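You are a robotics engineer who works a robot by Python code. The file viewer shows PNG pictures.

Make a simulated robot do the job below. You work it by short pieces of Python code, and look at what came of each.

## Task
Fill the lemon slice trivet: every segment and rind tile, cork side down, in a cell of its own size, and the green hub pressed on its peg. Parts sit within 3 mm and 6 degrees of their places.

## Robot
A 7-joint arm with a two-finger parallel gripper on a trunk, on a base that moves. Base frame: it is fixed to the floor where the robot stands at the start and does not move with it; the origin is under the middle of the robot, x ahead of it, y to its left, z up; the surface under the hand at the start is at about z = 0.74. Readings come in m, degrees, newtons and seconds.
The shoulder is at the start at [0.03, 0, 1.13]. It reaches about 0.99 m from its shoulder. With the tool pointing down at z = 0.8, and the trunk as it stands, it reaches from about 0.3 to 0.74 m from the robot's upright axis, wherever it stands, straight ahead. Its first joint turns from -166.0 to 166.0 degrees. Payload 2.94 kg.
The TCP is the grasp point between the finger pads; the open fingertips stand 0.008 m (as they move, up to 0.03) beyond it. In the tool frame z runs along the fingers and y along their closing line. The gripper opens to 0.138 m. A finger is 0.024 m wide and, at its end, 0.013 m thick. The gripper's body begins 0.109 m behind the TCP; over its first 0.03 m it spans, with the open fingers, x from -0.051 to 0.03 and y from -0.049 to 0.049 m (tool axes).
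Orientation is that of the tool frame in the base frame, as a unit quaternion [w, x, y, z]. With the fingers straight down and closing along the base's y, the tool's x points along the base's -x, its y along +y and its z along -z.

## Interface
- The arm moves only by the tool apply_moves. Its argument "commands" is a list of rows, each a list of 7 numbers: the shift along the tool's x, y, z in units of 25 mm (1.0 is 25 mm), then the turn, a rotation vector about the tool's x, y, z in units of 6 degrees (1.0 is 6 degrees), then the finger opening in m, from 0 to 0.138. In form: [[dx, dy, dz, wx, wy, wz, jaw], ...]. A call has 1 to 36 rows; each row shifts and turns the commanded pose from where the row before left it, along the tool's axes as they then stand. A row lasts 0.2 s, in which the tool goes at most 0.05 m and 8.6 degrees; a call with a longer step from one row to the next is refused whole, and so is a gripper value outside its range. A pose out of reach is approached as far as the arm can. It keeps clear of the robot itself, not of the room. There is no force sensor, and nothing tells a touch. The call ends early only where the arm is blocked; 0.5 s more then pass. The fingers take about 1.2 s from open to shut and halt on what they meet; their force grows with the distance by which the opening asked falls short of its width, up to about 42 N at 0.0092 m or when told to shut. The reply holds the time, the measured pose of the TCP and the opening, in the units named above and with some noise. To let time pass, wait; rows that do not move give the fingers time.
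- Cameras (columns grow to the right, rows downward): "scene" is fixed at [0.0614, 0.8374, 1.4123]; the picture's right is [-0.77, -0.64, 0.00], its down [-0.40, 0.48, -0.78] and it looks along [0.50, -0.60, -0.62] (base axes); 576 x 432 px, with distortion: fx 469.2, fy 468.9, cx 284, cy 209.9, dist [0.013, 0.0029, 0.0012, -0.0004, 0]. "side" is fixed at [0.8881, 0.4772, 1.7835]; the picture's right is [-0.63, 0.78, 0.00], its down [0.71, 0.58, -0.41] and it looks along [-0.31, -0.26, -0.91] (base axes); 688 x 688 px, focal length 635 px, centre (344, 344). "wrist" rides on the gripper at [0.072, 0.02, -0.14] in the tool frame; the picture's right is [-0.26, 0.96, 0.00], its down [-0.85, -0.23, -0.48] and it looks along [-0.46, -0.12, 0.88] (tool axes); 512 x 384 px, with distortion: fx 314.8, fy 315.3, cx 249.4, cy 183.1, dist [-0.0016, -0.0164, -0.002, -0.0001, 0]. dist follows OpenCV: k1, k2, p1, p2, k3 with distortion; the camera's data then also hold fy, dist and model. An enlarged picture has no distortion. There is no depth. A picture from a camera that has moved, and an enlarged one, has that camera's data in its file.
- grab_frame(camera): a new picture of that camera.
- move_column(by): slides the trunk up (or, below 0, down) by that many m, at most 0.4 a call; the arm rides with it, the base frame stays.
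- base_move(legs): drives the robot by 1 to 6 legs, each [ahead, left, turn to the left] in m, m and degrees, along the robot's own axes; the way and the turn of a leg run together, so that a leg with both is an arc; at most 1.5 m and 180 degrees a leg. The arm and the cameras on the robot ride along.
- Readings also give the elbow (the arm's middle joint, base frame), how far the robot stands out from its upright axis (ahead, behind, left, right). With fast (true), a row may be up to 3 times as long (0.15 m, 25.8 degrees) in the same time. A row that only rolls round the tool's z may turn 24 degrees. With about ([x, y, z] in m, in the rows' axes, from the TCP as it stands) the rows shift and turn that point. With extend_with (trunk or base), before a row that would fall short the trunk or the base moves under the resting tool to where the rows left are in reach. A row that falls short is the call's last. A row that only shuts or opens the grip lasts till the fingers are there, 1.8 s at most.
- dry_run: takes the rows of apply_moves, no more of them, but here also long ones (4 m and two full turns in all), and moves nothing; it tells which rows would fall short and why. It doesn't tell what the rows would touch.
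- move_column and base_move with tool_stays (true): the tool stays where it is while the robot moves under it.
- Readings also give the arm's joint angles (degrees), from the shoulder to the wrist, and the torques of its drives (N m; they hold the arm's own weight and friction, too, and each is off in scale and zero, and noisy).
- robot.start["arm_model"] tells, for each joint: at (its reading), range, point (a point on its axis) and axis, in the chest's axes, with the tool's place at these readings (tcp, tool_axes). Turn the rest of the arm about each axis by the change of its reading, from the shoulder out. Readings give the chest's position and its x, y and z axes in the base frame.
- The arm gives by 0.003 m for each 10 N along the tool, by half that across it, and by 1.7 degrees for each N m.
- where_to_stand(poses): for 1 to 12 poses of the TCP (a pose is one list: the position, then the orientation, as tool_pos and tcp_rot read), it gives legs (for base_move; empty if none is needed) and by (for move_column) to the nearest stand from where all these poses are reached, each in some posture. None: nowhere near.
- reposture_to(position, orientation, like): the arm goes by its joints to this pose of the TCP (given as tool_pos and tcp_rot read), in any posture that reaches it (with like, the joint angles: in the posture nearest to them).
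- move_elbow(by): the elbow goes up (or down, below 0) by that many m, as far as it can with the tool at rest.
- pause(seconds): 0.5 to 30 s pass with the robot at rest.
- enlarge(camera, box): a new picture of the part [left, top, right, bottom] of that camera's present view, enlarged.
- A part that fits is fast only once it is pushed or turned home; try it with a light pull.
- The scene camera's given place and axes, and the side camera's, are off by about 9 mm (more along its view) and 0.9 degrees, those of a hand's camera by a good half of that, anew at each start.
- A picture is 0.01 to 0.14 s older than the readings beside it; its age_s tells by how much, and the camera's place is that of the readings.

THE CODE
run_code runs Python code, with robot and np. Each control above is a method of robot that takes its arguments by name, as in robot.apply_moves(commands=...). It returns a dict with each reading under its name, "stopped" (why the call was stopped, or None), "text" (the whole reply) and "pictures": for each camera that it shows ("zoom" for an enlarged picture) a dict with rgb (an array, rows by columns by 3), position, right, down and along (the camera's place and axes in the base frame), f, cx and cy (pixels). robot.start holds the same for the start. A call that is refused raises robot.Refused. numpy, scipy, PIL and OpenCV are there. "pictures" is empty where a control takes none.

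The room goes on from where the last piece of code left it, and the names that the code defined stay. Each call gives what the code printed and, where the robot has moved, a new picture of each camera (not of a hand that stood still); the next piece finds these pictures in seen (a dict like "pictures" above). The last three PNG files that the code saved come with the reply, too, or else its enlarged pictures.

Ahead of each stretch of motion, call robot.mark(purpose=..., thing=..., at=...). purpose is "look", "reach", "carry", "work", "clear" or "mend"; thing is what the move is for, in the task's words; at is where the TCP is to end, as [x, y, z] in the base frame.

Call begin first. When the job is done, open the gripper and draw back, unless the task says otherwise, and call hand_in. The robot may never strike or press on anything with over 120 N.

Request:
begin()

```text
The code runs in /workdir/runs/start0.
t: 0.0
tool_pos: [0.4232, 0.0905, 1.0688]
tcp_rot: [-0.001, 0.0, 1.0, 0.0]
opening: 0.1381
joint angles: [-14.1, 7.6, -1.2, 111.9, 0.2, 60.5, 12.8]
joint torques: [-0.34, -10.83, -0.71, -6.84, 0.02, 0.09, 0.07]
elbow: [0.109, 0.0185, 1.4817]
trunk travel left (down, up): [-0.35, 0.104]
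robot x, y, heading: [0.0042, -0.0023, -0.0]
stands out: [0.474, 0.283, 0.283, 0.283]
chest position: [0.0002, 0.0013, 1.1295]
chest axes: [[1.0, 0.0, 0.0], [0.0, 1.0, 0.0], [0.0, 0.0, 1.0]]
at 0 s; pictures: scene, wrist, side
```

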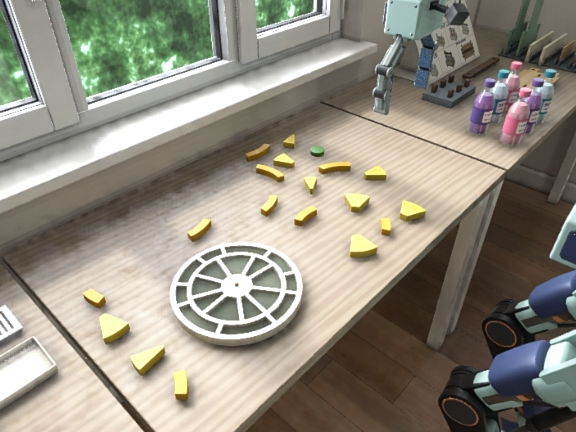

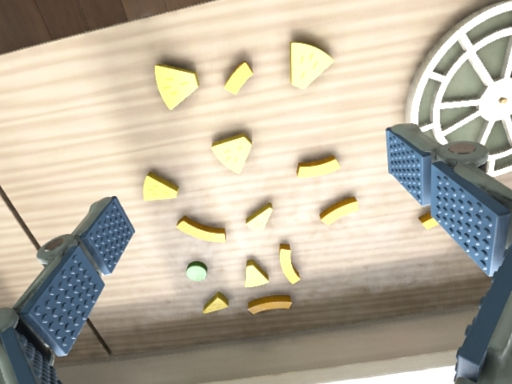

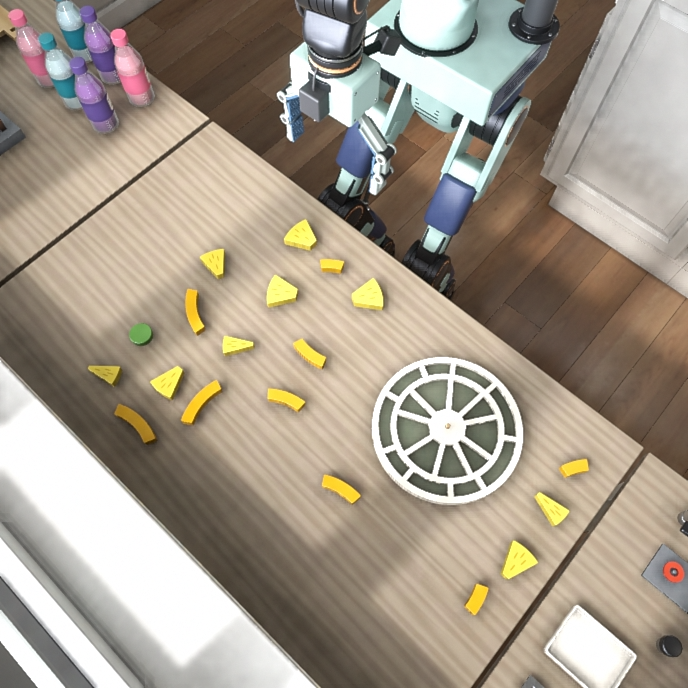

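```python
import json
print(robot.start.keys())
print(robot.start['text'])
print(robot.start['arm_model'])
for k,v in robot.start['pictures'].items():
    print(k, {kk:(vv if kk!='rgb' else vv.shape) for kk,vv in v.items()})
r=robot.enlarge(camera='side', box=[362,345,532,515])
print(r['text'])
print({kk:(vv if kk!='rgb' else vv.shape) for kk,vv in r['pictures']['zoom'].items()})
r2=robot.enlarge(camera='side', box=[80,240,290,450])
r3=robot.enlarge(camera='side', box=[230,210,440,420])
```

```text
dict_keys(['stopped', 'text', 't', 'tool_pos', 'tcp_rot', 'opening', 'joint angles', 'joint torques', 'elbow', 'trunk travel left (down, up)', 'robot x, y, heading', 'stands out', 'chest position', 'chest axes', 'pictures', 'arm_model'])
t: 0.0
tool_pos: [0.4232, 0.0905, 1.0688]
tcp_rot: [-0.001, 0.0, 1.0, 0.0]
opening: 0.1381
joint angles: [-14.1, 7.6, -1.2, 111.9, 0.2, 60.5, 12.8]
joint torques: [-0.34, -10.83, -0.71, -6.84, 0.02, 0.09, 0.07]
elbow: [0.109, 0.0185, 1.4817]
trunk travel left (down, up): [-0.35, 0.104]
robot x, y, heading: [0.0042, -0.0023, -0.0]
stands out: [0.474, 0.283, 0.283, 0.283]
chest position: [0.0002, 0.0013, 1.1295]
chest axes: [[1.0, 0.0, 0.0], [0.0, 1.0, 0.0], [0.0, 0.0, 1.0]]
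{'at': [-14.12, 7.63, -1.24, 111.85, 0.19, 60.52, 12.79], 'range': [[-164.0, 164.0], [-84.0, 118.0], [-147.0, 147.0], [2.0, 147.0], [-164.0, 164.0], [-115.0, 115.0], [-172.0, 172.0]], 'point': [[0.03, 0.0, -0.14], [0.03, 0.0, 0.0], [0.0439, 0.0035, 0.107], [0.1094, 0.0192, 0.3523], [0.2209, 0.0446, 0.3269], [0.4229, 0.0905, 0.2098], [0.4229, 0.0905, 0.1398]], 'axis': [[0.0, 0.0, -1.0], [-0.2439, 0.9698, 0.0], [0.1287, 0.0324, 0.9911], [-0.223, 0.9748, -0.0029], [0.8489, 0.1927, -0.4921], [-0.2214, 0.9752, 0.0001], [0.0001, 0.0001, -1.0]], 'slides': [False, False, False, False, False, False, False], 'tcp': [0.4229, 0.0905, -0.0622], 'tool_axes': [[-1.0, 0.0001, -0.0001], [0.0001, 1.0, 0.0001], [0.0001, 0.0001, -1.0]]}
scene {'position': array([0.0614, 0.8374, 1.4123]), 'right': array([-0.7675, -0.641 ,  0.    ]), 'down': array([-0.3976,  0.476 , -0.7844]), 'along': array([ 0.5029, -0.6021, -0.6202]), 'f': 469.2, 'cx': 284.0, 'cy': 209.9, 'fy': 468.9, 'dist': array([ 0.013 ,  0.0029,  0.0012, -0.0004,  0.    ]), 'model': 'radial', 'age_s': 0.048, 'rgb': (432, 576, 3)}
wrist {'position': array([0.3505, 0.1098, 1.208 ]), 'right': array([ 0.2626,  0.9649, -0.0015]), 'down': array([ 0.8488, -0.2303,  0.476 ]), 'along': array([ 0.4589, -0.1263, -0.8795]), 'f': 314.8, 'cx': 249.4, 'cy': 183.1, 'fy': 315.3, 'dist': array([-0.0016, -0.0164, -0.002 , -0.0001,  0.    ]), 'model': 'radial', 'age_s': 0.015, 'rgb': (384, 512, 3)}
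side {'position': array([0.8881, 0.4772, 1.7835]), 'right': array([-0.6302,  0.7764,  0.    ]), 'down': array([ 0.7099,  0.5762, -0.405 ]), 'along': array([-0.3145, -0.2552, -0.9143]), 'f': 635.1, 'cx': 344.0, 'cy': 344.0, 'age_s': 0.028, 'rgb': (688, 688, 3)}
4.05 times; it has an f, cx and cy of its own
{'position': array([0.8881, 0.4772, 1.7835]), 'right': array([-0.6302,  0.7764,  0.    ]), 'down': array([ 0.7099,  0.5762, -0.405 ]), 'along': array([-0.3145, -0.2552, -0.9143]), 'f': 2570.2, 'cx': -72.8, 'cy': -4.0, 'age_s': 0.028, 'rgb': (688, 688, 3)}
at 0 s; pictures: 002_zoom.png, 003_zoom.png, 004_zoom.png
```

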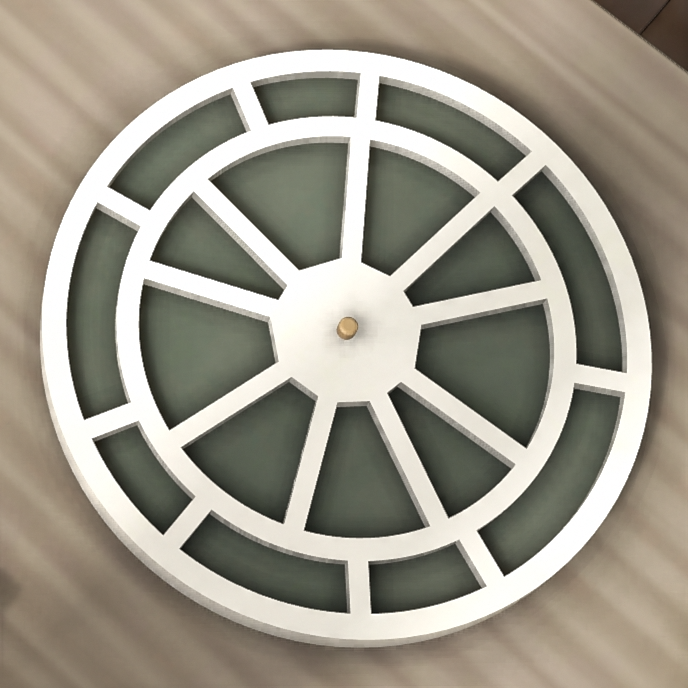

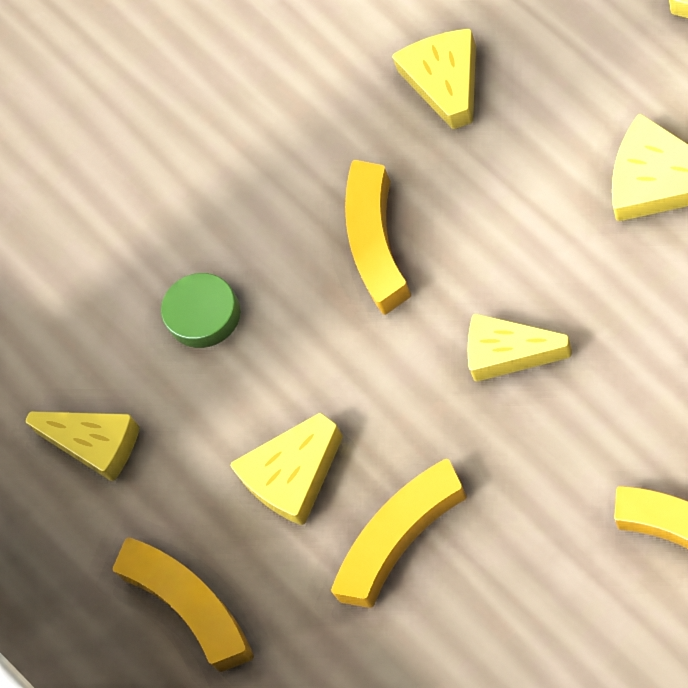

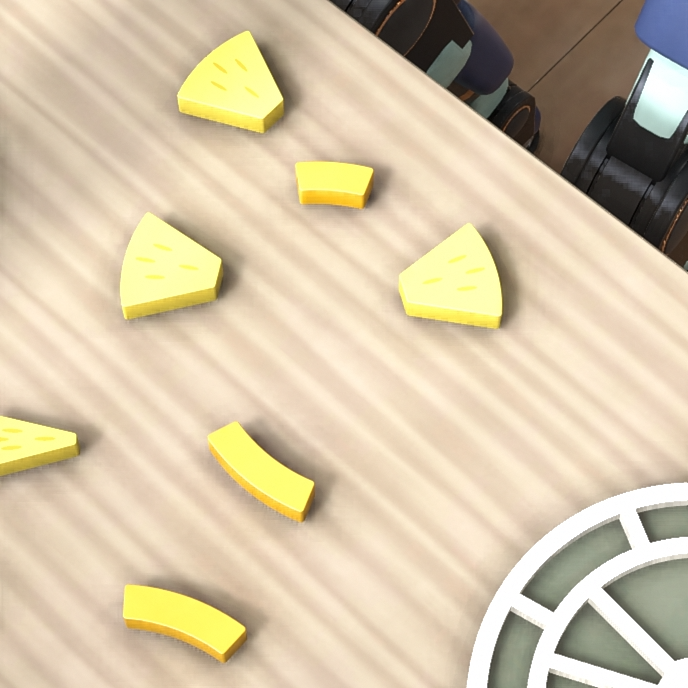

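```python
import pickle, os, cv2
from PIL import Image
Z={}
def zoom(cam,box,name=None):
    r=robot.enlarge(camera=cam, box=[int(b) for b in box])
    p=r['pictures']['zoom']
    if name: Z[name]=p
    return p
Z['side_triv']=r['pictures']['zoom']; Z['side_a']=r2['pictures']['zoom']; Z['side_b']=r3['pictures']['zoom']
zoom('side',[440,445,620,625],'side_c')
zoom('scene',[155,225,315,345],'scene_triv')
zoom('scene',[70,275,240,405],'scene_c')
print(os.getcwd(), os.listdir('.'))
```

```text
/workdir/runs/start0 ['now.json', '.link', '.new', '.mark', '.shown', 'printed.txt', 'pics']
at 0 s; pictures: 005_zoom.png, 006_zoom.png, 007_zoom.png
```

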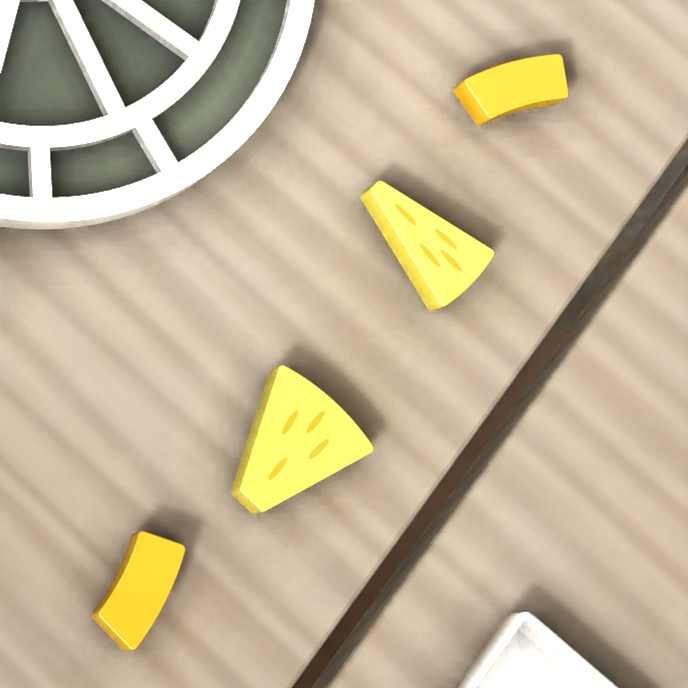

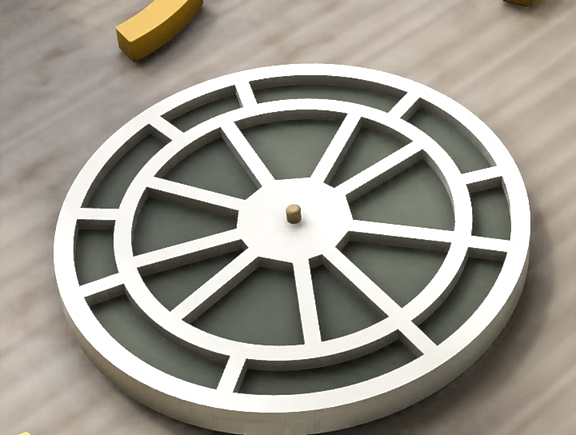

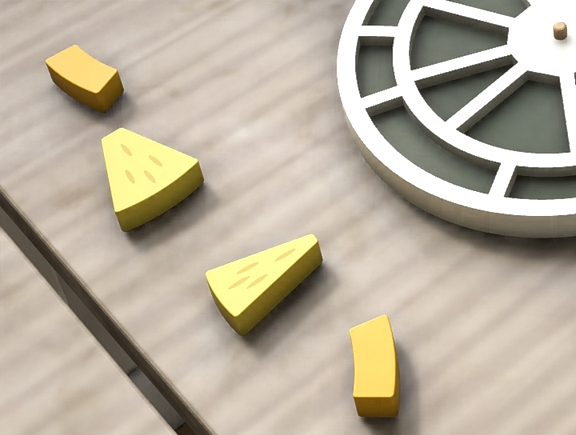

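```python
zoom('scene',[235,120,375,225],'scene_a')
zoom('scene',[290,155,440,267],'scene_b')
zoom('wrist',[130,165,330,315],'wrist_a')
```

```text
at 0 s; pictures: 008_zoom.png, 009_zoom.png, 010_zoom.png
```

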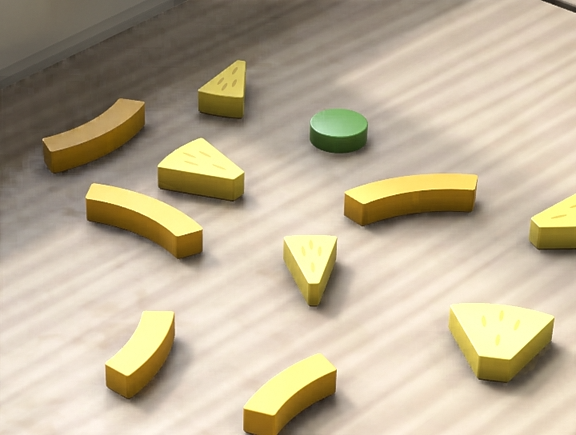

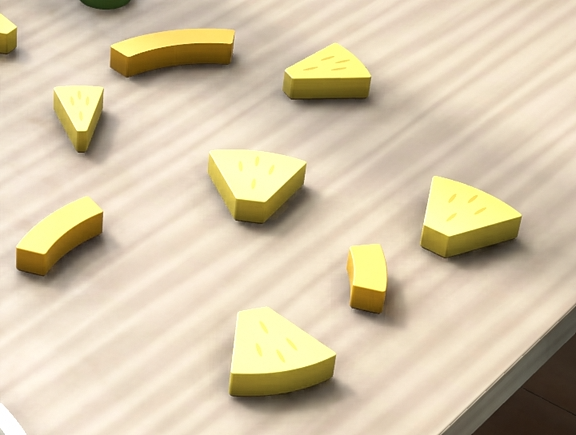

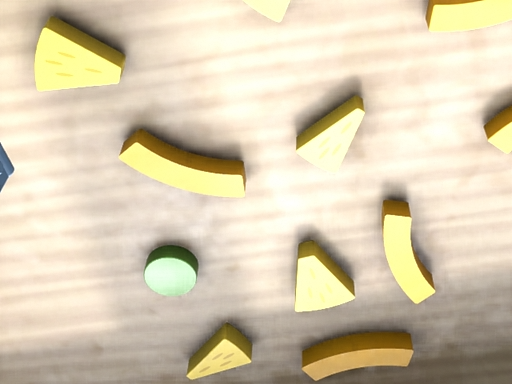

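```python
zoom('side',[270,70,410,210],'side_grip')
zoom('scene',[330,0,490,120],'scene_grip')
zoom('wrist',[352,110,512,290],'wrist_fr')
```

```text
at 0 s; pictures: 011_zoom.png, 012_zoom.png, 013_zoom.png
```

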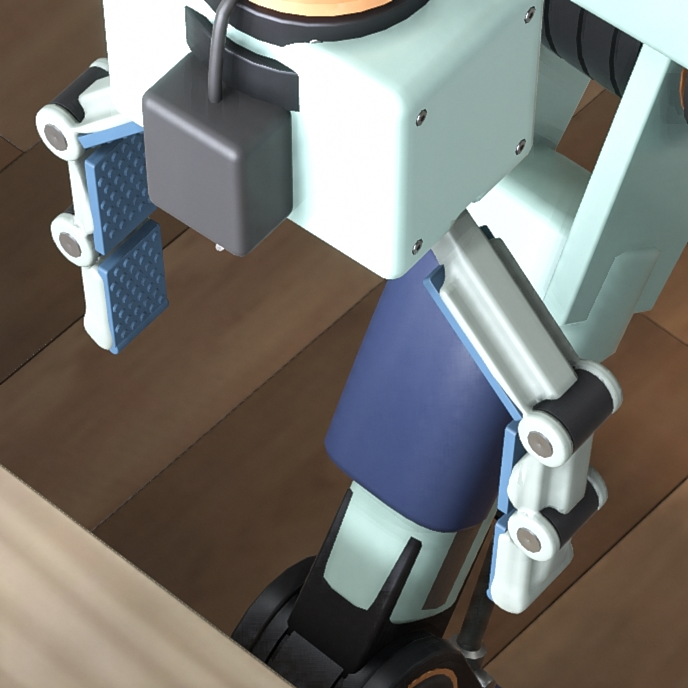

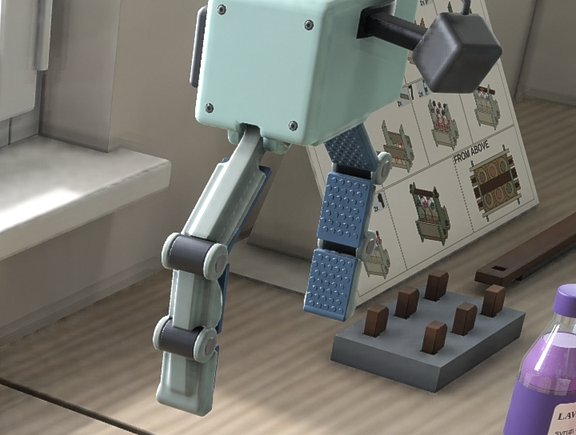

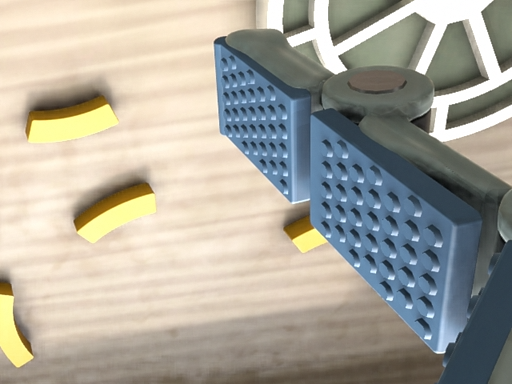

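```python
from scipy.spatial.transform import Rotation as Rot
from scipy.optimize import least_squares
from scipy import ndimage as ndi
def camR(p):
    R=np.array([p['right'],p['down'],p['along']],float)
    u,s,vt=np.linalg.svd(R); return u@vt   # world->cam
def proj0(p,P):
    P=np.atleast_2d(P); q=(P-p['position'])@camR(p).T
    x=q[:,0]/q[:,2]; y=q[:,1]/q[:,2]
    if 'dist' in p:
        k1,k2,p1,p2,k3=p['dist']; r2=x*x+y*y; rad=1+k1*r2+k2*r2*r2
        x,y=x*rad+2*p1*x*y+p2*(r2+2*x*x), y*rad+p1*(r2+2*y*y)+2*p2*x*y
    return np.c_[p['f']*x+p['cx'],p.get('fy',p['f'])*y+p['cy']]
def ray0(p,uv):
    uv=np.atleast_2d(np.array(uv,float))
    d=np.c_[(uv[:,0]-p['cx'])/p['f'],(uv[:,1]-p['cy'])/p.get('fy',p['f']),np.ones(len(uv))]
    return d@camR(p)
def back0(p,uv,z):
    d=ray0(p,uv); t=(z-p['position'][2])/d[:,2]; return p['position']+d*t[:,None]
S0=robot.start['pictures']
side_px=dict(s1=(301,233),s2=(215,261),s3=(281,289),s4=(369,293),s5=(236,344),s6=(106,373),s7=(168,381),s8=(552,508),s9=(518,560),
 r1=(332,264),r2=(193,311),r3=(310,352),r4=(286,398),r5=(200,401),r6=(136,423),r7=(341,487),r8=(574,467),r9=(477,599),hub=(141,333),triv=(447,426))
P0={k:back0(S0['side'],v,0.756)[0] for k,v in side_px.items()}
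for k,v in P0.items(): print(k,v.round(4),proj0(S0['scene'],v).round(0),proj0(S0['wrist'],v).round(0))
V=[]  # views
def shot(cam,P,w,tag):
    base=S0[cam]; H,W=base['rgb'].shape[:2]
    u,v=proj0(base,P)[0]; h=w*H/W
    if not(10<u<W-10 and 10<v<H-10): return None
    l=int(np.clip(round(u-w/2),0,W-w)); t=int(np.clip(round(v-h/2),0,H-h))
    p=zoom(cam,[l,t,l+w,t+int(round(h))]); p['cam']=cam; p['tag']=tag; p['st']=0
    V.append(p); return p
for k,v in P0.items():
    if k=='triv':
        for cam,w in (('side',164),('scene',152)): shot(cam,v,w,k)
        continue
    for cam,w in (('side',114),('scene',96),('wrist',84)):
        shot(cam,v,w,k)
print(len(V), [ (p['cam'],p['f'],p.get('fy'),p['cx'],p['cy'],p['rgb'].shape) for p in V[:3]])
```

```text
s1 [ 0.4059 -0.0204  0.756 ] [[406. 197.]] [[170.  84.]]
s2 [ 0.555  -0.1052  0.756 ] [[370. 160.]] [[157. 188.]]
s3 [0.5218 0.0306 0.756 ] [[352. 188.]] [[229. 150.]]
s4 [0.4263 0.1615 0.756 ] [[356. 232.]] [[302.  62.]]
s5 [0.6551 0.042  0.756 ] [[305. 170.]] [[258. 217.]]
s6 [ 0.8375 -0.0954  0.756 ] [[285. 128.]] [[216. 302.]]
s7 [ 0.7802 -0.0013  0.756 ] [[279. 147.]] [[253. 274.]]
s8 [0.5477 0.6263 0.756 ] [[140. 344.]] [[636.  65.]]
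s9 [0.6481 0.6271 0.756 ] [[105. 313.]] [[621. 129.]]
r1 [0.4215 0.0696 0.756 ] [[380. 213.]] [[235.  77.]]
r2 [ 0.6563 -0.0632  0.756 ] [[329. 153.]] [[201. 230.]]
r3 [0.5844 0.1536 0.756 ] [[300. 202.]] [[315. 166.]]
r4 [0.6752 0.1771 0.756 ] [[264. 192.]] [[338. 209.]]
r5 [0.7715 0.067  0.756 ] [[264. 159.]] [[286. 263.]]
r6 [0.867  0.0109 0.756 ] [[252. 139.]] [[269. 303.]]
r7 [0.7331 0.3452 0.756 ] [[194. 216.]] [[439. 215.]]
r8 [0.4687 0.6196 0.756 ] [[174. 368.]] [[641.   8.]]
r9 [0.7341 0.6096 0.756 ] [[ 86. 284.]] [[598. 179.]]
hub [ 0.7462 -0.1042  0.756 ] [[312. 137.]] [[197. 271.]]
triv [0.5426 0.4188 0.756 ] [[231. 275.]] [[494.  96.]]
55 [('side', 3832.7, None, 603.5, 1013.9, (688, 688, 3)), ('scene', 2820.9, None, -444.9, 295.4, (435, 576, 3)), ('wrist', 1916.7, None, 739.7, 796.6, (384, 512, 3))]
at 0 s; pictures: 066_zoom.png, 067_zoom.png, 068_zoom.png
```

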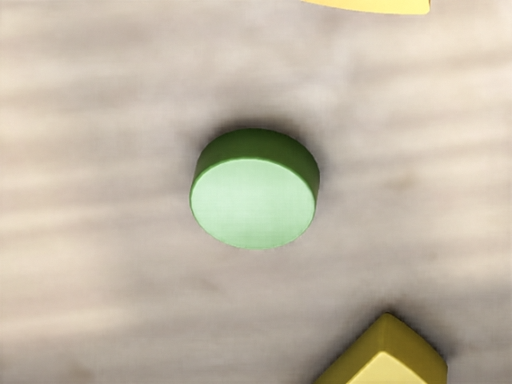

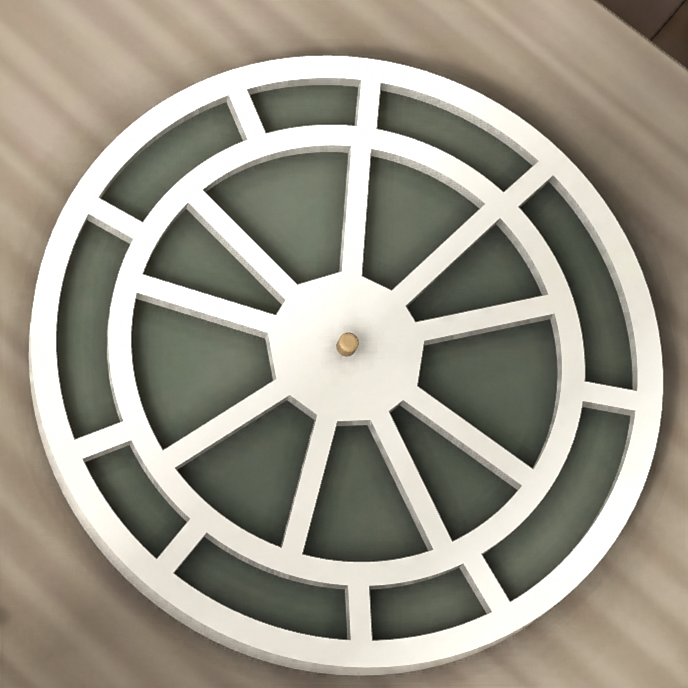

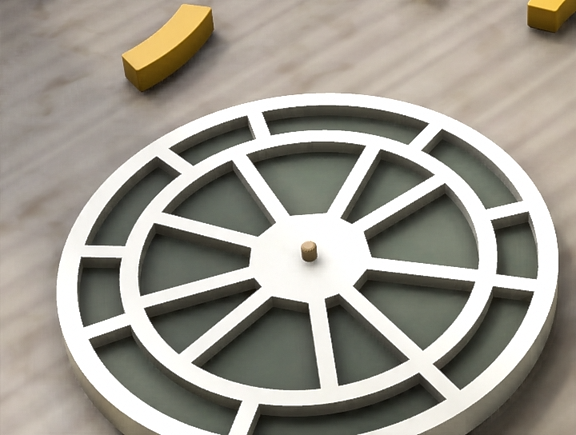

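```python
def addview(cam,box,tag,st=0):
    p=zoom(cam,box); p['cam']=cam; p['tag']=tag; p['st']=st; V.append(p); return p
for l in (366,416):
    for t in (350,396): addview('side',[l,t,l+114,t+114],'triv')
for l in (164,214):
    for t in (238,278): addview('scene',[l,t,l+96,t+72],'triv')
addview('wrist',[400,0,512,84],'triv'); addview('wrist',[400,70,512,154],'triv')
def rectify(p,c,z,half,res,projf=None):
    n=int(2*half/res); g=(np.arange(n)+0.5)*res-half
    X,Y=np.meshgrid(c[0]+g,c[1]-g)  # x right, y up
    uv=(projf or proj0)(p,np.c_[X.ravel(),Y.ravel(),np.full(X.size,z)])-0.5
    return cv2.remap(p['rgb'],uv[:,0].reshape(n,n).astype(np.float32),uv[:,1].reshape(n,n).astype(np.float32),cv2.INTER_LINEAR)
pt=[p for p in V if p['tag']=='triv' and p['cam']=='side'][0]
im=rectify(pt,P0['triv'],0.756,0.14,0.00028)
Image.fromarray(im).save('rect.png')
```

```text
at 0 s; pictures: rect.png
```

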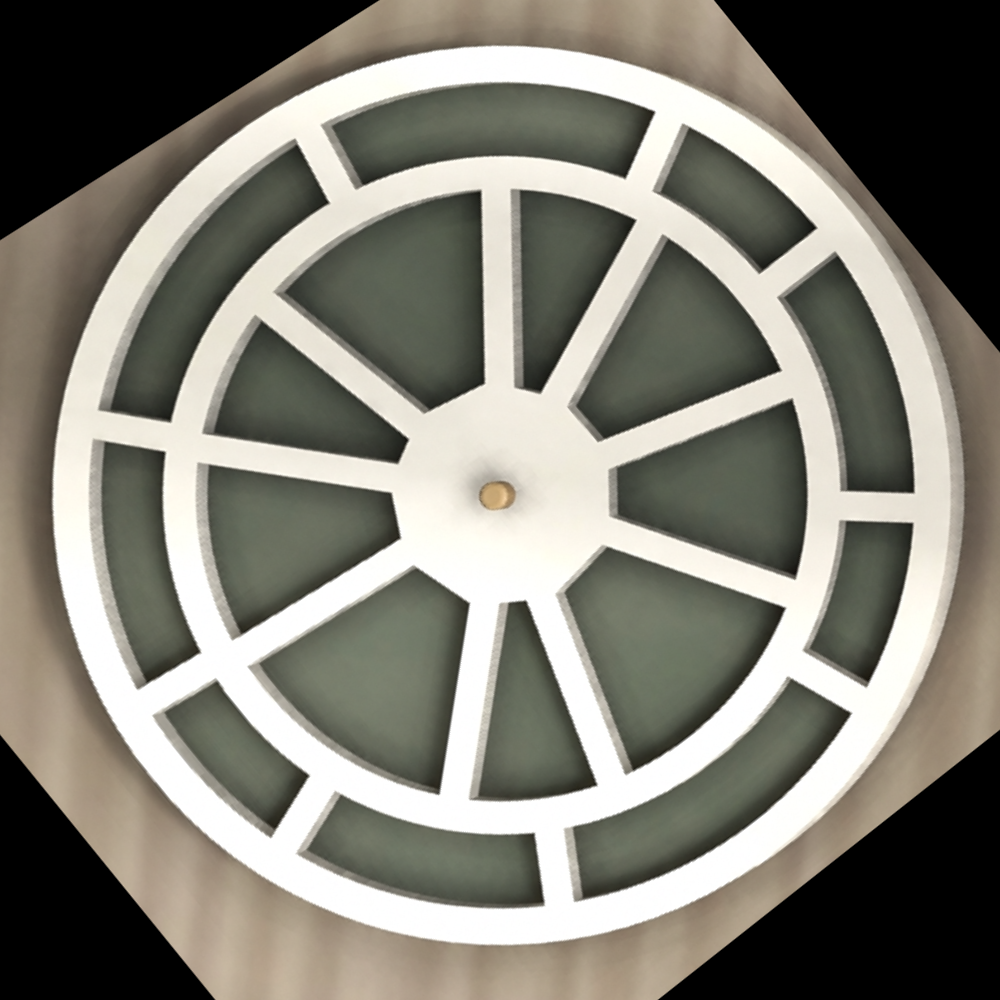

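```python
lib=r'''
import numpy as np, cv2
from scipy.spatial.transform import Rotation as Rot
from scipy import ndimage as ndi
D=np.pi/180
def sector(th,g,ri,ro,chord,n=(8,14,8,4),m=0.12):
    """outline samples (pts, outward normals), local frame: origin = trivet centre, x = bisector"""
    h=th*D/2; P=[];N=[]
    ao=h-np.arcsin(g/ro)
    e=np.array([np.cos(h),np.sin(h)]); nn=np.array([-np.sin(h),np.cos(h)])
    so=np.sqrt(ro*ro-g*g)
    if chord: si=(ri+g*nn[0])/e[0]
    else: si=np.sqrt(ri*ri-g*g)
    t=np.linspace(m,1-m,n[0])
    p=(si+(so-si)*t)[:,None]*e-g*nn
    P+= [p,p*[1,-1]]; N+=[np.tile(nn,(len(t),1)),np.tile(nn*[1,-1],(len(t),1))]
    a=np.linspace(-1+m,1-m,n[1])*ao
    u=np.c_[np.cos(a),np.sin(a)]; P.append(ro*u); N.append(u)
    if chord:
        yi=(si*e-g*nn)[1]; y=np.linspace(-0.5,0.5,n[3])*yi
        P.append(np.c_[np.full(len(y),ri),y]); N.append(np.tile([-1.,0],(len(y),1)))
    else:
        a=np.linspace(-1+m,1-m,n[1])*(h-np.arcsin(g/ri)); u=np.c_[np.cos(a),np.sin(a)]; P.append(ri*u); N.append(-u)
    return np.vstack(P),np.vstack(N)
def poly(th,g,ri,ro,chord,n=16):
    h=th*D/2; ao=h-np.arcsin(g/ro)
    a=np.linspace(-ao,ao,n); P=[ro*np.c_[np.cos(a),np.sin(a)]]
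    if chord:
        e=np.array([np.cos(h),np.sin(h)]); nn=np.array([-np.sin(h),np.cos(h)])
        si=(ri+g*nn[0])/e[0]; p=si*e-g*nn; P.append(np.array([p,p*[1,-1]]))
    else:
        ai=h-np.arcsin(g/ri); a=np.linspace(ai,-ai,n); P.append(ri*np.c_[np.cos(a),np.sin(a)])
    return np.vstack(P)
def R2(a): c,s=np.cos(a),np.sin(a); return np.array([[c,-s],[s,c]])
def q2R(q): return Rot.from_quat([q[1],q[2],q[3],q[0]]).as_matrix()
def R2q(R): q=Rot.from_matrix(R).as_quat(); return [q[3],q[0],q[1],q[2]]
'''
open('lib.py','w').write(lib); exec(lib)
# initial tile poses from rectified side views
def yellow(rgb):
    f=rgb.astype(float); return (np.minimum(f[...,0],f[...,1]*1.3)-f[...,2])/(f[...,0]+20)
init={}
mont=[]
for k in side_px:
    if k=='triv': continue
    p=[q for q in V if q['tag']==k and q['cam']=='side'][0]
    im=rectify(p,P0[k],0.756,0.06,0.0005); 
    im=im.copy(); cv2.putText(im,k,(5,20),0,0.7,(0,0,0),2); mont.append(im)
mont.append(np.zeros_like(mont[0]))
Image.fromarray(np.vstack([np.hstack(mont[i*5:i*5+5]) for i in range(4)])).save('mont.png')
```

```text
at 0 s; pictures: mont.png
```

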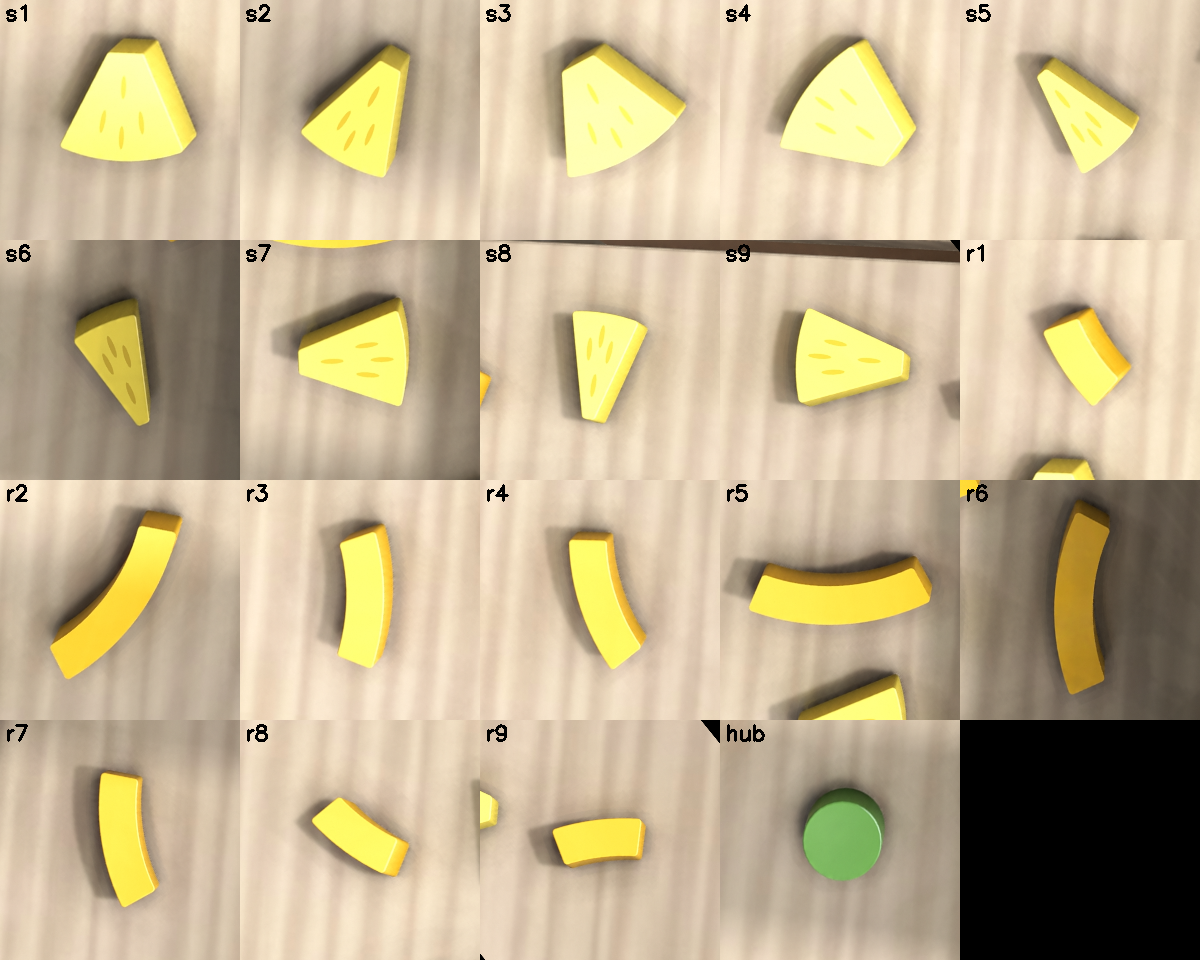

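```python
W=[p for p in V if p['cam']=='wrist']
for p in W[:6]: print(p['position'],p['right'],p['down'],p['along'])
g=robot.grab_frame(camera='wrist'); print(g.keys(), g['text']); print({k:v for k,v in g['pictures']['wrist'].items() if k!='rgb'})
print(open('now.json').read()[:1500])
# table's front edge
print(back0(S0['side'],[(209,122),(643,447),(430,287)],0.74))
print(back0(S0['scene'],[(505,170),(215,431),(400,265)],0.74))
q=[0,0,1,0]
for k in ['s1','s2','s5','s6','s7','r5','r6','r7','r9','s9','r8','hub','triv']:
    try:
        w=robot.where_to_stand(poses=[list(map(float,P0[k][:2]))+[0.775]+q]); print(k,w['text'])
    except Exception as e: print(k,e)
```

```text
[0.3505 0.1098 1.208 ] [ 0.2626  0.9649 -0.0015] [ 0.8488 -0.2303  0.476 ] [ 0.4589 -0.1263 -0.8795]
[0.3505 0.1098 1.208 ] [ 0.2626  0.9649 -0.0015] [ 0.8488 -0.2303  0.476 ] [ 0.4589 -0.1263 -0.8795]
[0.3505 0.1098 1.208 ] [ 0.2626  0.9649 -0.0015] [ 0.8488 -0.2303  0.476 ] [ 0.4589 -0.1263 -0.8795]
[0.3505 0.1098 1.208 ] [ 0.2626  0.9649 -0.0015] [ 0.8488 -0.2303  0.476 ] [ 0.4589 -0.1263 -0.8795]
[0.3505 0.1098 1.208 ] [ 0.2626  0.9649 -0.0015] [ 0.8488 -0.2303  0.476 ] [ 0.4589 -0.1263 -0.8795]
[0.3505 0.1098 1.208 ] [ 0.2626  0.9649 -0.0015] [ 0.8488 -0.2303  0.476 ] [ 0.4589 -0.1263 -0.8795]
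dict_keys(['stopped', 'text', 'taken', 'pictures']) taken
{'position': array([0.3505, 0.1098, 1.208 ]), 'right': array([ 0.2626,  0.9649, -0.0015]), 'down': array([ 0.8488, -0.2303,  0.476 ]), 'along': array([ 0.4589, -0.1263, -0.8795]), 'f': 314.8, 'cx': 249.4, 'cy': 183.1, 'fy': 315.3, 'dist': array([-0.0016, -0.0164, -0.002 , -0.0001,  0.    ]), 'model': 'radial', 'age_s': 0.015}
{"scene": "pics/001_scene", "wrist": "pics/001_wrist", "side": "pics/001_side"}
[[ 0.30924112 -0.36230034  0.74      ]
 [ 0.35991016  0.69417306  0.74      ]
 [ 0.33717454  0.23735391  0.74      ]]
[[ 0.27419765 -0.30994545  0.74      ]
 [ 0.35219708  0.64499856  0.74      ]
 [ 0.3127983   0.17242451  0.74      ]]
s1 legs: []
by: 0.0
s2 legs: []
by: 0.0
s5 legs: [[0.075, 0.0, 0.0]]
by: 0.0
s6 legs: [[0.3, 0.075, 0.0]]
by: -0.3
s7 legs: [[0.225, 0.0, 0.0]]
by: -0.3
r5 legs: [[0.225, 0.0, 0.0]]
by: -0.3
r6 legs: [[0.3, 0.075, 0.0]]
by: -0.3
r7 legs: [[0.15, 0.225, 0.0]]
by: 0.0
r9 legs: [[0.3, 0.3, 0.0]]
by: -0.3
s9 legs: [[0.15, 0.3, 0.0]]
by: 0.0
r8 legs: [[0.15, 0.15, 0.0]]
by: 0.0
hub legs: [[0.15, 0.0, 0.0]]
by: 0.0
triv legs: [[0.075, 0.075, 0.0]]
by: 0.0
at 0 s; pictures: scene, wrist, side
```

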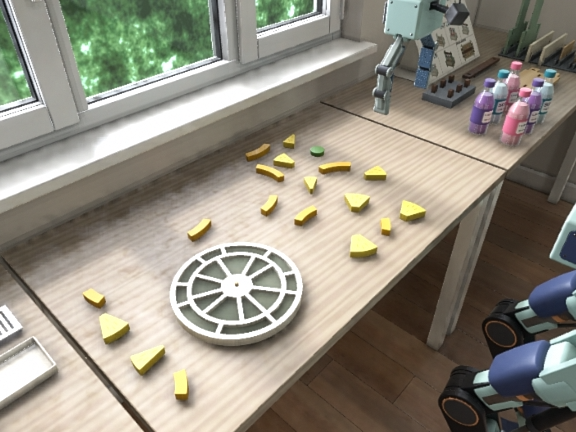

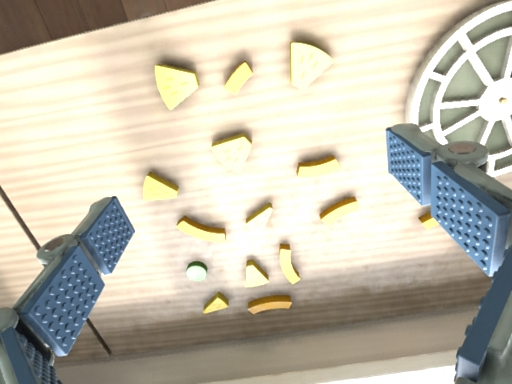

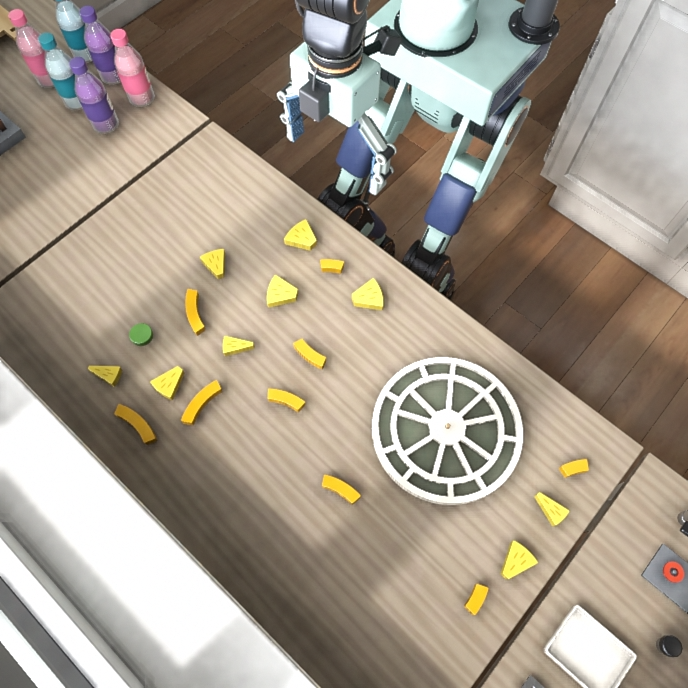

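```python
lib2=r'''
# ---- model state
SIZE=dict(s1=50,s3=50,s4=50,s2=40,s7=40,s9=40,s5=30,s6=30,s8=30,r2=52,r5=52,r6=52,r3=40,r4=40,r7=40,r1=28,r8=28,r9=28)
SEGSP=np.array([91,141,171,211,261,291,341,381,421,451.])   # spoke angles
RINSP=np.array([66,118,170,210,238,278,330,358,398,426.])
def tshape(M,k):
    th=SIZE[k]
    if k[0]=='s': return (th,M['sg'][0],M['sri'][(th-30)//10],M['sro'][0],True)
    return (th,M['rg'][0],M['rri'][0],M['rro'][0],False)
RC=dict(s=0.0575,r=0.105)
def cells(M):
    out=[]
    for i in range(9):
        th=int(SEGSP[i+1]-SEGSP[i]); out.append(('s',th,(SEGSP[i+1]+SEGSP[i])/2*D+M['tyaw'][0],(th,M['cg'][0],M['cri'][(th-30)//10],M['cr'][0],True)))
    for i in range(9):
        th=int(RINSP[i+1]-RINSP[i]); out.append(('r',th,(RINSP[i+1]+RINSP[i])/2*D+M['tyaw'][1],(th,M['cg'][1],M['cr'][1],M['cr'][2],False)))
    return out
def edges(M,k,pk=None):
    """3D samples, 2D outward normals, kind (0 top edge, 1 foot edge)"""
    if k=='triv':
        P=[];N=[];K=[]; c=M['tc']
        for typ,th,a,sh in cells(M):
            p,n=sector(*sh,n=(5,7,5,2) if typ=='s' else (2,7,2,2),m=0.2); R=R2(a)
            P.append(np.c_[p@R.T+c[:2],np.full(len(p),c[2])]); N.append(-n@R.T); K.append(np.zeros(len(p)))
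        a=np.arange(60)*6*D; u=np.c_[np.cos(a),np.sin(a)]
        P.append(np.c_[u*M['cr'][3]+c[:2],np.full(60,c[2])]); N.append(u); K.append(np.zeros(60))
        return np.vstack(P),np.vstack(N),np.concatenate(K)
    x=M[pk or k]
    if k=='hub':
        a=np.arange(36)*10*D; n=np.c_[np.cos(a),np.sin(a)]; p=n*M['hubr'][0]+x[:2]; H=M['hubr'][1]
    else:
        p,n=sector(*tshape(M,k),n=(8,12,8,3) if k[0]=='s' else (4,12,4,4),m=0.15 if k[0]=='s' else 0.2); R=R2(x[2])
        p=(p-[RC[k[0]],0])@R.T+x[:2]; n=n@R.T; H=M['H'][0]
    z0=M['zt'][0]; m=len(p)
    return np.vstack([np.c_[p,np.full(m,z0+H)],np.c_[p,np.full(m,z0)]]),np.vstack([n,n]),np.r_[np.zeros(m),np.ones(m)]
def campose(M,p):
    R=p['_R'] if '_R' in p else p.setdefault('_R',camR(p)); C=p['position']
    if p['cam']=='wrist' and ('st%d'%p['st']) in M:
        s=M['st%d'%p['st']]; Q=Rot.from_rotvec(s[:3]).as_matrix(); piv=p.get('tcp',C)
        R=R@Q.T; C=piv+Q@(C-piv)+s[3:]
    d=M['c_'+p['cam']]
    return Rot.from_rotvec(d[:3]).as_matrix()@R, C+R.T@d[3:]
def proj(M,p,P):
    R,C=campose(M,p); q=(np.atleast_2d(P)-C)@R.T
    x=q[:,0]/q[:,2]; y=q[:,1]/q[:,2]
    if 'dist' in p:
        k1,k2,p1,p2,k3=p['dist']; r2=x*x+y*y; rad=1+k1*r2+k2*r2*r2
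        x,y=x*rad+2*p1*x*y+p2*(r2+2*x*x), y*rad+p1*(r2+2*y*y)+2*p2*x*y
    return np.c_[p['f']*x+p['cx'],p.get('fy',p['f'])*y+p['cy']]
def ray(M,p,uv):
    R,C=campose(M,p); uv=np.atleast_2d(np.array(uv,float))
    return C,np.c_[(uv[:,0]-p['cx'])/p['f'],(uv[:,1]-p['cy'])/p.get('fy',p['f']),np.ones(len(uv))]@R
def back(M,p,uv,z):
    C,d=ray(M,p,uv); return C+d*((z-C[2])/d[:,2])[:,None]
def feat(p,kind):
    key='_f'+kind
    if key not in p:
        f=p['rgb'].astype(np.float32)
        if kind=='w': F=f[...,2]*0.5+f[...,1]*0.25+f[...,0]*0.25
        elif kind=='y': F=(0.5*(f[...,0]+f[...,1])-f[...,2])/(0.5*(f[...,0]+f[...,1])+25)*255
        elif kind=='g': F=(f[...,1]-0.5*(f[...,0]+f[...,2]))/(f[...,1]+25)*400
        p[key]=cv2.GaussianBlur(F,(0,0),0.8)
    return p[key]
def search(F,uv,n,rng,thr,first=False):
    s=np.arange(-rng,rng+0.01,0.5); pts=uv[:,None,:]+s[None,:,None]*n[:,None,:]
    t=np.c_[-n[:,1],n[:,0]]
    v=sum(ndi.map_coordinates(F,[pts[...,1]+o*t[:,1:2]-0.5,pts[...,0]+o*t[:,0:1]-0.5],order=1,mode='nearest') for o in(-2,0,2))/3
    g=-ndi.gaussian_filter1d(v,1.5,axis=1,order=1)*2   # falls outward
    i=np.argmax(g,1); r=np.arange(len(uv)); ok=(i>0)&(i<len(s)-1)&(g[r,i]>thr); i=np.clip(i,1,len(s)-2)
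    a,b,c=g[r,i-1],g[r,i],g[r,i+1]; off=s[i]+0.5*np.clip(0.5*(a-c)/(a-2*b+c-1e-9),-1,1)
    return uv+off[:,None]*n,ok
def match(M,p,k,rng_mm,pk=None,mask=None):
    P,N,K=edges(M,k,pk); R,C=campose(M,p)
    uv=proj(M,p,P); T=np.c_[-N[:,1],N[:,0],np.zeros(len(N))]
    t=proj(M,p,P+T*1e-4)-uv; t/=np.linalg.norm(t,axis=1)[:,None]; n=np.c_[t[:,1],-t[:,0]]
    o=proj(M,p,P+np.c_[N,np.zeros(len(N))]*1e-4)-uv; n*=np.sign((o*n).sum(1))[:,None]
    v=C-P; dist=np.linalg.norm(v,axis=1); v/=dist[:,None]; face=(v[:,:2]*N).sum(1)
    if k=='triv': use=np.ones(len(P),bool); kind='w'; thr=5
    else: use=((K==0)&(face<-0.0))|((K==1)&(face>0.0)); kind='g' if k=='hub' else 'y'; thr=2.5
    H,W=p['rgb'].shape[:2]; rng=max(2.5,rng_mm*1e-3*p['f']/dist.mean())
    use&=(uv[:,0]>4)&(uv[:,0]<W-4)&(uv[:,1]>4)&(uv[:,1]<H-4)&(((P-C)@R[2])>0.02)
    if p['cam']=='wrist':
        f=p['rgb'].astype(int); 
        if '_blue' not in p:
            b=(f[...,2]>f[...,0]+14); p['_blue']=cv2.dilate(b.astype(np.uint8),np.ones((9,9)))>0
        ii=np.clip(uv.astype(int),0,[W-1,H-1]); use&=~p['_blue'][ii[:,1],ii[:,0]]
    if mask is not None: use&=mask(P,uv)
    idx=np.where(use)[0]
    if len(idx)==0: return None
    q,ok=search(feat(p,kind),uv[idx],n[idx],rng,thr)
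    idx=idx[ok]
    if len(idx)<3: return None
    return dict(p=p,k=k,pk=pk,idx=idx,q=q[ok],n=n[idx],sc=dist[idx]/p['f']*1e3,K=K[idx],face=face[idx])
def resid(M,ob,cache=None):
    key=(ob['k'],ob['pk'])
    if cache is not None and key in cache: P=cache[key]
    else:
        P=edges(M,ob['k'],ob['pk'])[0]
        if cache is not None: cache[key]=P
    r=((proj(M,ob['p'],P[ob['idx']])-ob['q'])*ob['n']).sum(1)*ob['sc']
    if ob['k']=='triv': return r+M['bias'][0]*np.sqrt(ob['sc'].mean()/0.2)
    return r+np.where(ob['K']==0,M['bias'][1],M['bias'][2])
def solve(M,obs,free,priors,extra=None,sig=0.25,iters=4,verbose=True):
    """Gauss-Newton with Cauchy weights; priors: key->(mean,sigma)"""
    sl={};n=0
    for k in free: sl[k]=slice(n,n+len(M[k])); n+=len(M[k])
    def deps(ob):
        k=ob['k']; d={'c_'+ob['p']['cam'],'bias'}
        if ob['p']['cam']=='wrist': d.add('st%d'%ob['p']['st'])
        if k=='triv': d|={'tc','tyaw','cg','cri','cr'}
        elif k=='hub': d|={ob['pk'] or k,'hubr','zt'}
        else: d|={ob['pk'] or k,'zt','H'}|({'sg','sri','sro'} if k[0]=='s' else {'rg','rri','rro'})
        return d
    dp=[deps(o) for o in obs]
    for it in range(iters):
        c={}; r0=[resid(M,o,c) for o in obs]; Js=[np.zeros((len(r),n)) for r in r0]
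        e0=extra(M) if extra else np.zeros(0); Je=np.zeros((len(e0),n))
        for k in free:
            for j in range(len(M[k])):
                h=1e-5; M[k][j]+=h; c2=c if (k[:2] in('c_','st') or k=='bias') else {}
                for i,o in enumerate(obs):
                    if k in dp[i]: Js[i][:,sl[k].start+j]=(resid(M,o,c2)-r0[i])/h
                if extra: Je[:,sl[k].start+j]=(extra(M)-e0)/h
                M[k][j]-=h
        A=Je.T@Je; b=Je.T@e0
        for o,r,J in zip(obs,r0,Js):
            w=1/(1+(r/sig)**2)/sig**2*o.get('w',1.0)*min(1,12/len(r))**0.5
            A+=J.T@(J*w[:,None]); b+=J.T@(r*w)
        for k in free:
            mu,s=priors.get(k,(M[k],1.0)); w=np.ones(len(M[k]))/np.array(s)**2
            A[sl[k],sl[k]]+=np.diag(w); b[sl[k]]+=w*(M[k]-mu)
        dx=-np.linalg.solve(A,b)
        for k in free: M[k]+=dx[sl[k]]
    r=np.concatenate([resid(M,o) for o in obs]) if obs else np.zeros(1)
    if verbose: print('n',len(r),'median|r| %.3f mm, 90%% %.3f'%(np.median(abs(r)),np.percentile(abs(r),90)))
    cov=np.linalg.inv(A); return {k:np.sqrt(np.diag(cov))[sl[k]] for k in free}
def overlay(M,p,ks,obs=(),scale=1):
    im=cv2.resize(p['rgb'],None,fx=scale,fy=scale,interpolation=cv2.INTER_CUBIC).copy()
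    for k in ks:
        k,pk=(k,None) if isinstance(k,str) else k
        P,N,K=edges(M,k,pk)
        for u,kk in zip(proj(M,p,P)*scale-0.5,K):
            if abs(u).max()<5000: cv2.circle(im,tuple((u*16).astype(int)),20,(255,0,0) if kk==0 else (0,0,255),-1,cv2.LINE_AA,4)
    return im
'''
open('lib2.py','w').write(lib2); exec(lib2)
M=dict(c_side=np.zeros(6),c_scene=np.zeros(6),c_wrist=np.zeros(6),zt=np.array([0.74]),H=np.array([0.016]),hubr=np.array([0.0195,0.012]),
 sg=np.array([0.0055]),sri=np.array([0.031,0.031,0.031]),sro=np.array([0.0845]),rg=np.array([0.0055]),rri=np.array([0.096]),rro=np.array([0.1145]),
 tyaw=np.zeros(2),cg=np.array([0.004,0.004]),cri=np.array([0.03,0.03,0.03]),cr=np.array([0.0855,0.095,0.1156,0.1257]),bias=np.zeros(3),
 tc=np.array([P0['triv'][0]+0.0003,P0['triv'][1]+0.0014,0.756]))
ini=dict(s1=(123,107,-93),s2=(123,112,-115.6),s3=(123,111,-60),s4=(130,120,143),s5=(117,114,-51),s6=(124,132,110.6),s7=(113,120,1),s8=(120,126,78.5),s9=(129,119,175.7),
 r1=(122,122,-146),r2=(118,123,-35.7),r3=(125,118,-1.5),r4=(118,120,-162),r5=(118,125,-88),r6=(114,123,178.6),r7=(120,118,-172),r8=(117,118,-127.7),r9=(118,118,95),hub=(122,121,0))
for k,(u,v,a) in ini.items(): M[k]=np.array([P0[k][0]+(u-120)*5e-4,P0[k][1]-(v-120)*5e-4,a*D])
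TILES=list(ini)
# rough alignment of scene & wrist by colour-blob centres
def blob(p,k):
    F=feat(p,'g' if k=='hub' else 'y'); m=F>(45 if k=='hub' else 62)
    lab,n=ndi.label(m); u=proj(M,p,np.r_[M[k][:2],0.748])[0]
    best=None
    for i in range(1,n+1):
        yy,xx=np.nonzero(lab==i)
        if len(xx)<1200: continue
        c=np.array([xx.mean(),yy.mean()])+0.5
        if best is None or np.linalg.norm(c-u-p.get('_sh',0))<np.linalg.norm(best-u-p.get('_sh',0)): best=c
    return best
B=[]
for p in V:
    if p['tag']=='triv': continue
    if p['cam']=='scene': p['_sh']=np.array([35,80])
    b=blob(p,p['tag'])
    if b is not None: B.append((p,p['tag'],b))
def fun(x):
    M['c_side'][:]=x[:6];M['c_scene'][:]=x[6:12];M['c_wrist'][:]=x[12:18]
    r=[(proj(M,p,np.r_[M[k][:2]+(R2(M[k][2])@[0.005,0] if k[0]=='s' else 0),0.748])[0]-b)/6 for p,k,b in B if p['cam']!='side']
    return np.r_[np.ravel(r),x[:6]*1e4,x[6:9]/0.02,x[9:12]/0.02,x[12:15]/0.02,x[15:]/0.02]
s=least_squares(fun,np.zeros(18),loss='soft_l1'); fun(s.x); print(s.x.round(4)); print(np.round(s.fun[:-18].reshape(-1,2),1).tolist())
```

```text
[ 0.      0.      0.      0.      0.      0.     -0.0174 -0.0046  0.0012
 -0.02   -0.0095 -0.0003 -0.0084 -0.0057  0.0032 -0.0069  0.0018  0.0079]
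[[-0.4, 0.3], [2.1, -0.1], [0.4, 0.3], [-0.5, -1.5], [-0.2, -3.1], [-3.1, 9.7], [-3.0, -2.9], [-0.3, 13.1], [-0.1, 0.1], [1.2, 5.2], [0.0, -0.4], [-0.0, -0.3], [-0.4, -0.3], [-1.9, 5.2], [-1.3, -1.3], [-3.1, -4.7], [0.4, 0.4], [-0.2, -0.7], [0.2, 0.3], [0.4, -0.7], [-0.1, 0.6], [0.9, -0.6], [0.9, 0.4], [-0.4, 0.1], [0.7, -0.1], [-1.5, -0.5], [0.5, 0.1], [-0.1, -1.1], [0.9, 1.1], [13.5, -6.0], [3.5, 1.2], [0.3, 2.3], [-1.0, -0.6], [0.4, 0.9]]
at 0 s; pictures: none, as the robot has not moved
```

```python
PRI=dict(c_side=(np.zeros(6),[0.009]*3+[0.005,0.005,0.009]),c_scene=(np.zeros(6),[0.009]*3+[0.005,0.005,0.009]),c_wrist=(np.zeros(6),[0.0055]*3+[0.003,0.003,0.005]),
 zt=(np.array([0.74]),0.004),bias=(np.zeros(3),[0.1,0.15,0.15]))
SHAPE=['zt','H','hubr','sg','sri','sro','rg','rri','rro','tyaw','cg','cri','cr','tc']
import time
def allobs(rng,views=None):
    O=[]
    for p in (views or V):
        o=match(M,p,p['tag'],rng)
        if o: O.append(o)
    return O
t0=time.time()
for rng,sig,fr in ((4,1.5,['c_side','c_scene','c_wrist','tc','tyaw']+TILES),(3,0.8,None),(2,0.4,None),(1.2,0.25,None)):
    O=allobs(rng); sd=solve(M,O,fr or ['c_side','c_scene','c_wrist']+SHAPE+TILES,PRI,sig=sig,iters=2)
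print(time.time()-t0)
for k in ['c_side','c_scene','c_wrist']+SHAPE: print(k,(M[k]*1e3).round(2),(sd[k]*1e3).round(2))
ims=[]
for p in V:
    if p['tag'] in('s1','s6','r6','hub'):
        im=overlay(M,p,[p['tag']]); u=proj(M,p,np.r_[M[p['tag']][:2],0.748])[0].astype(int)
        im=np.pad(im,((200,200),(200,200),(0,0))); ims.append(im[u[1]+30:u[1]+370,u[0]+30:u[0]+370])
Image.fromarray(np.vstack([np.hstack(ims[i::3]) for i in range(3)])).save('ov.png')
Image.fromarray(overlay(M,[p for p in V if p['tag']=='triv'][0],['triv'])).save('ov2.png')
```

```text
n 3624 median|r| 0.438 mm, 90% 1.909
n 3817 median|r| 0.251 mm, 90% 1.761
n 3773 median|r| 0.127 mm, 90% 0.542
n 4165 median|r| 0.065 mm, 90% 0.259
4.503067970275879
c_side [ 1.64 -6.53  2.14 -2.3  -0.97 -0.53] [0.4  1.46 3.1  3.01 2.71 5.82]
c_scene [-22.86   7.66   1.1   -8.03  -1.28  -5.32] [0.21 2.69 2.07 3.12 2.4  5.54]
c_wrist [-3.31 -7.76  3.46 -1.75 -3.24  4.89] [0.35 1.67 2.98 2.5  2.43 3.02]
zt [743.85] [3.03]
H [16.63] [0.12]
hubr [19.98 11.24] [0.13 0.16]
sg [4.69] [0.11]
sri [30.06 29.95 29.97] [0.38 0.37 0.36]
sro [83.66] [0.58]
rg [5.39] [0.13]
rri [96.51] [0.67]
rro [115.56] [0.77]
tyaw [2.69 2.99] [3.4 3.4]
cg [4.07 4.08] [0.03 0.05]
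cri [29.91 29.96 29.88] [0.19 0.19 0.19]
cr [ 85.35  94.49 115.16 125.24] [0.5  0.56 0.68 0.74]
tc [542.43 424.99 762.27] [2.57 2.73 2.97]
at 0 s; pictures: ov.png, ov2.png
```

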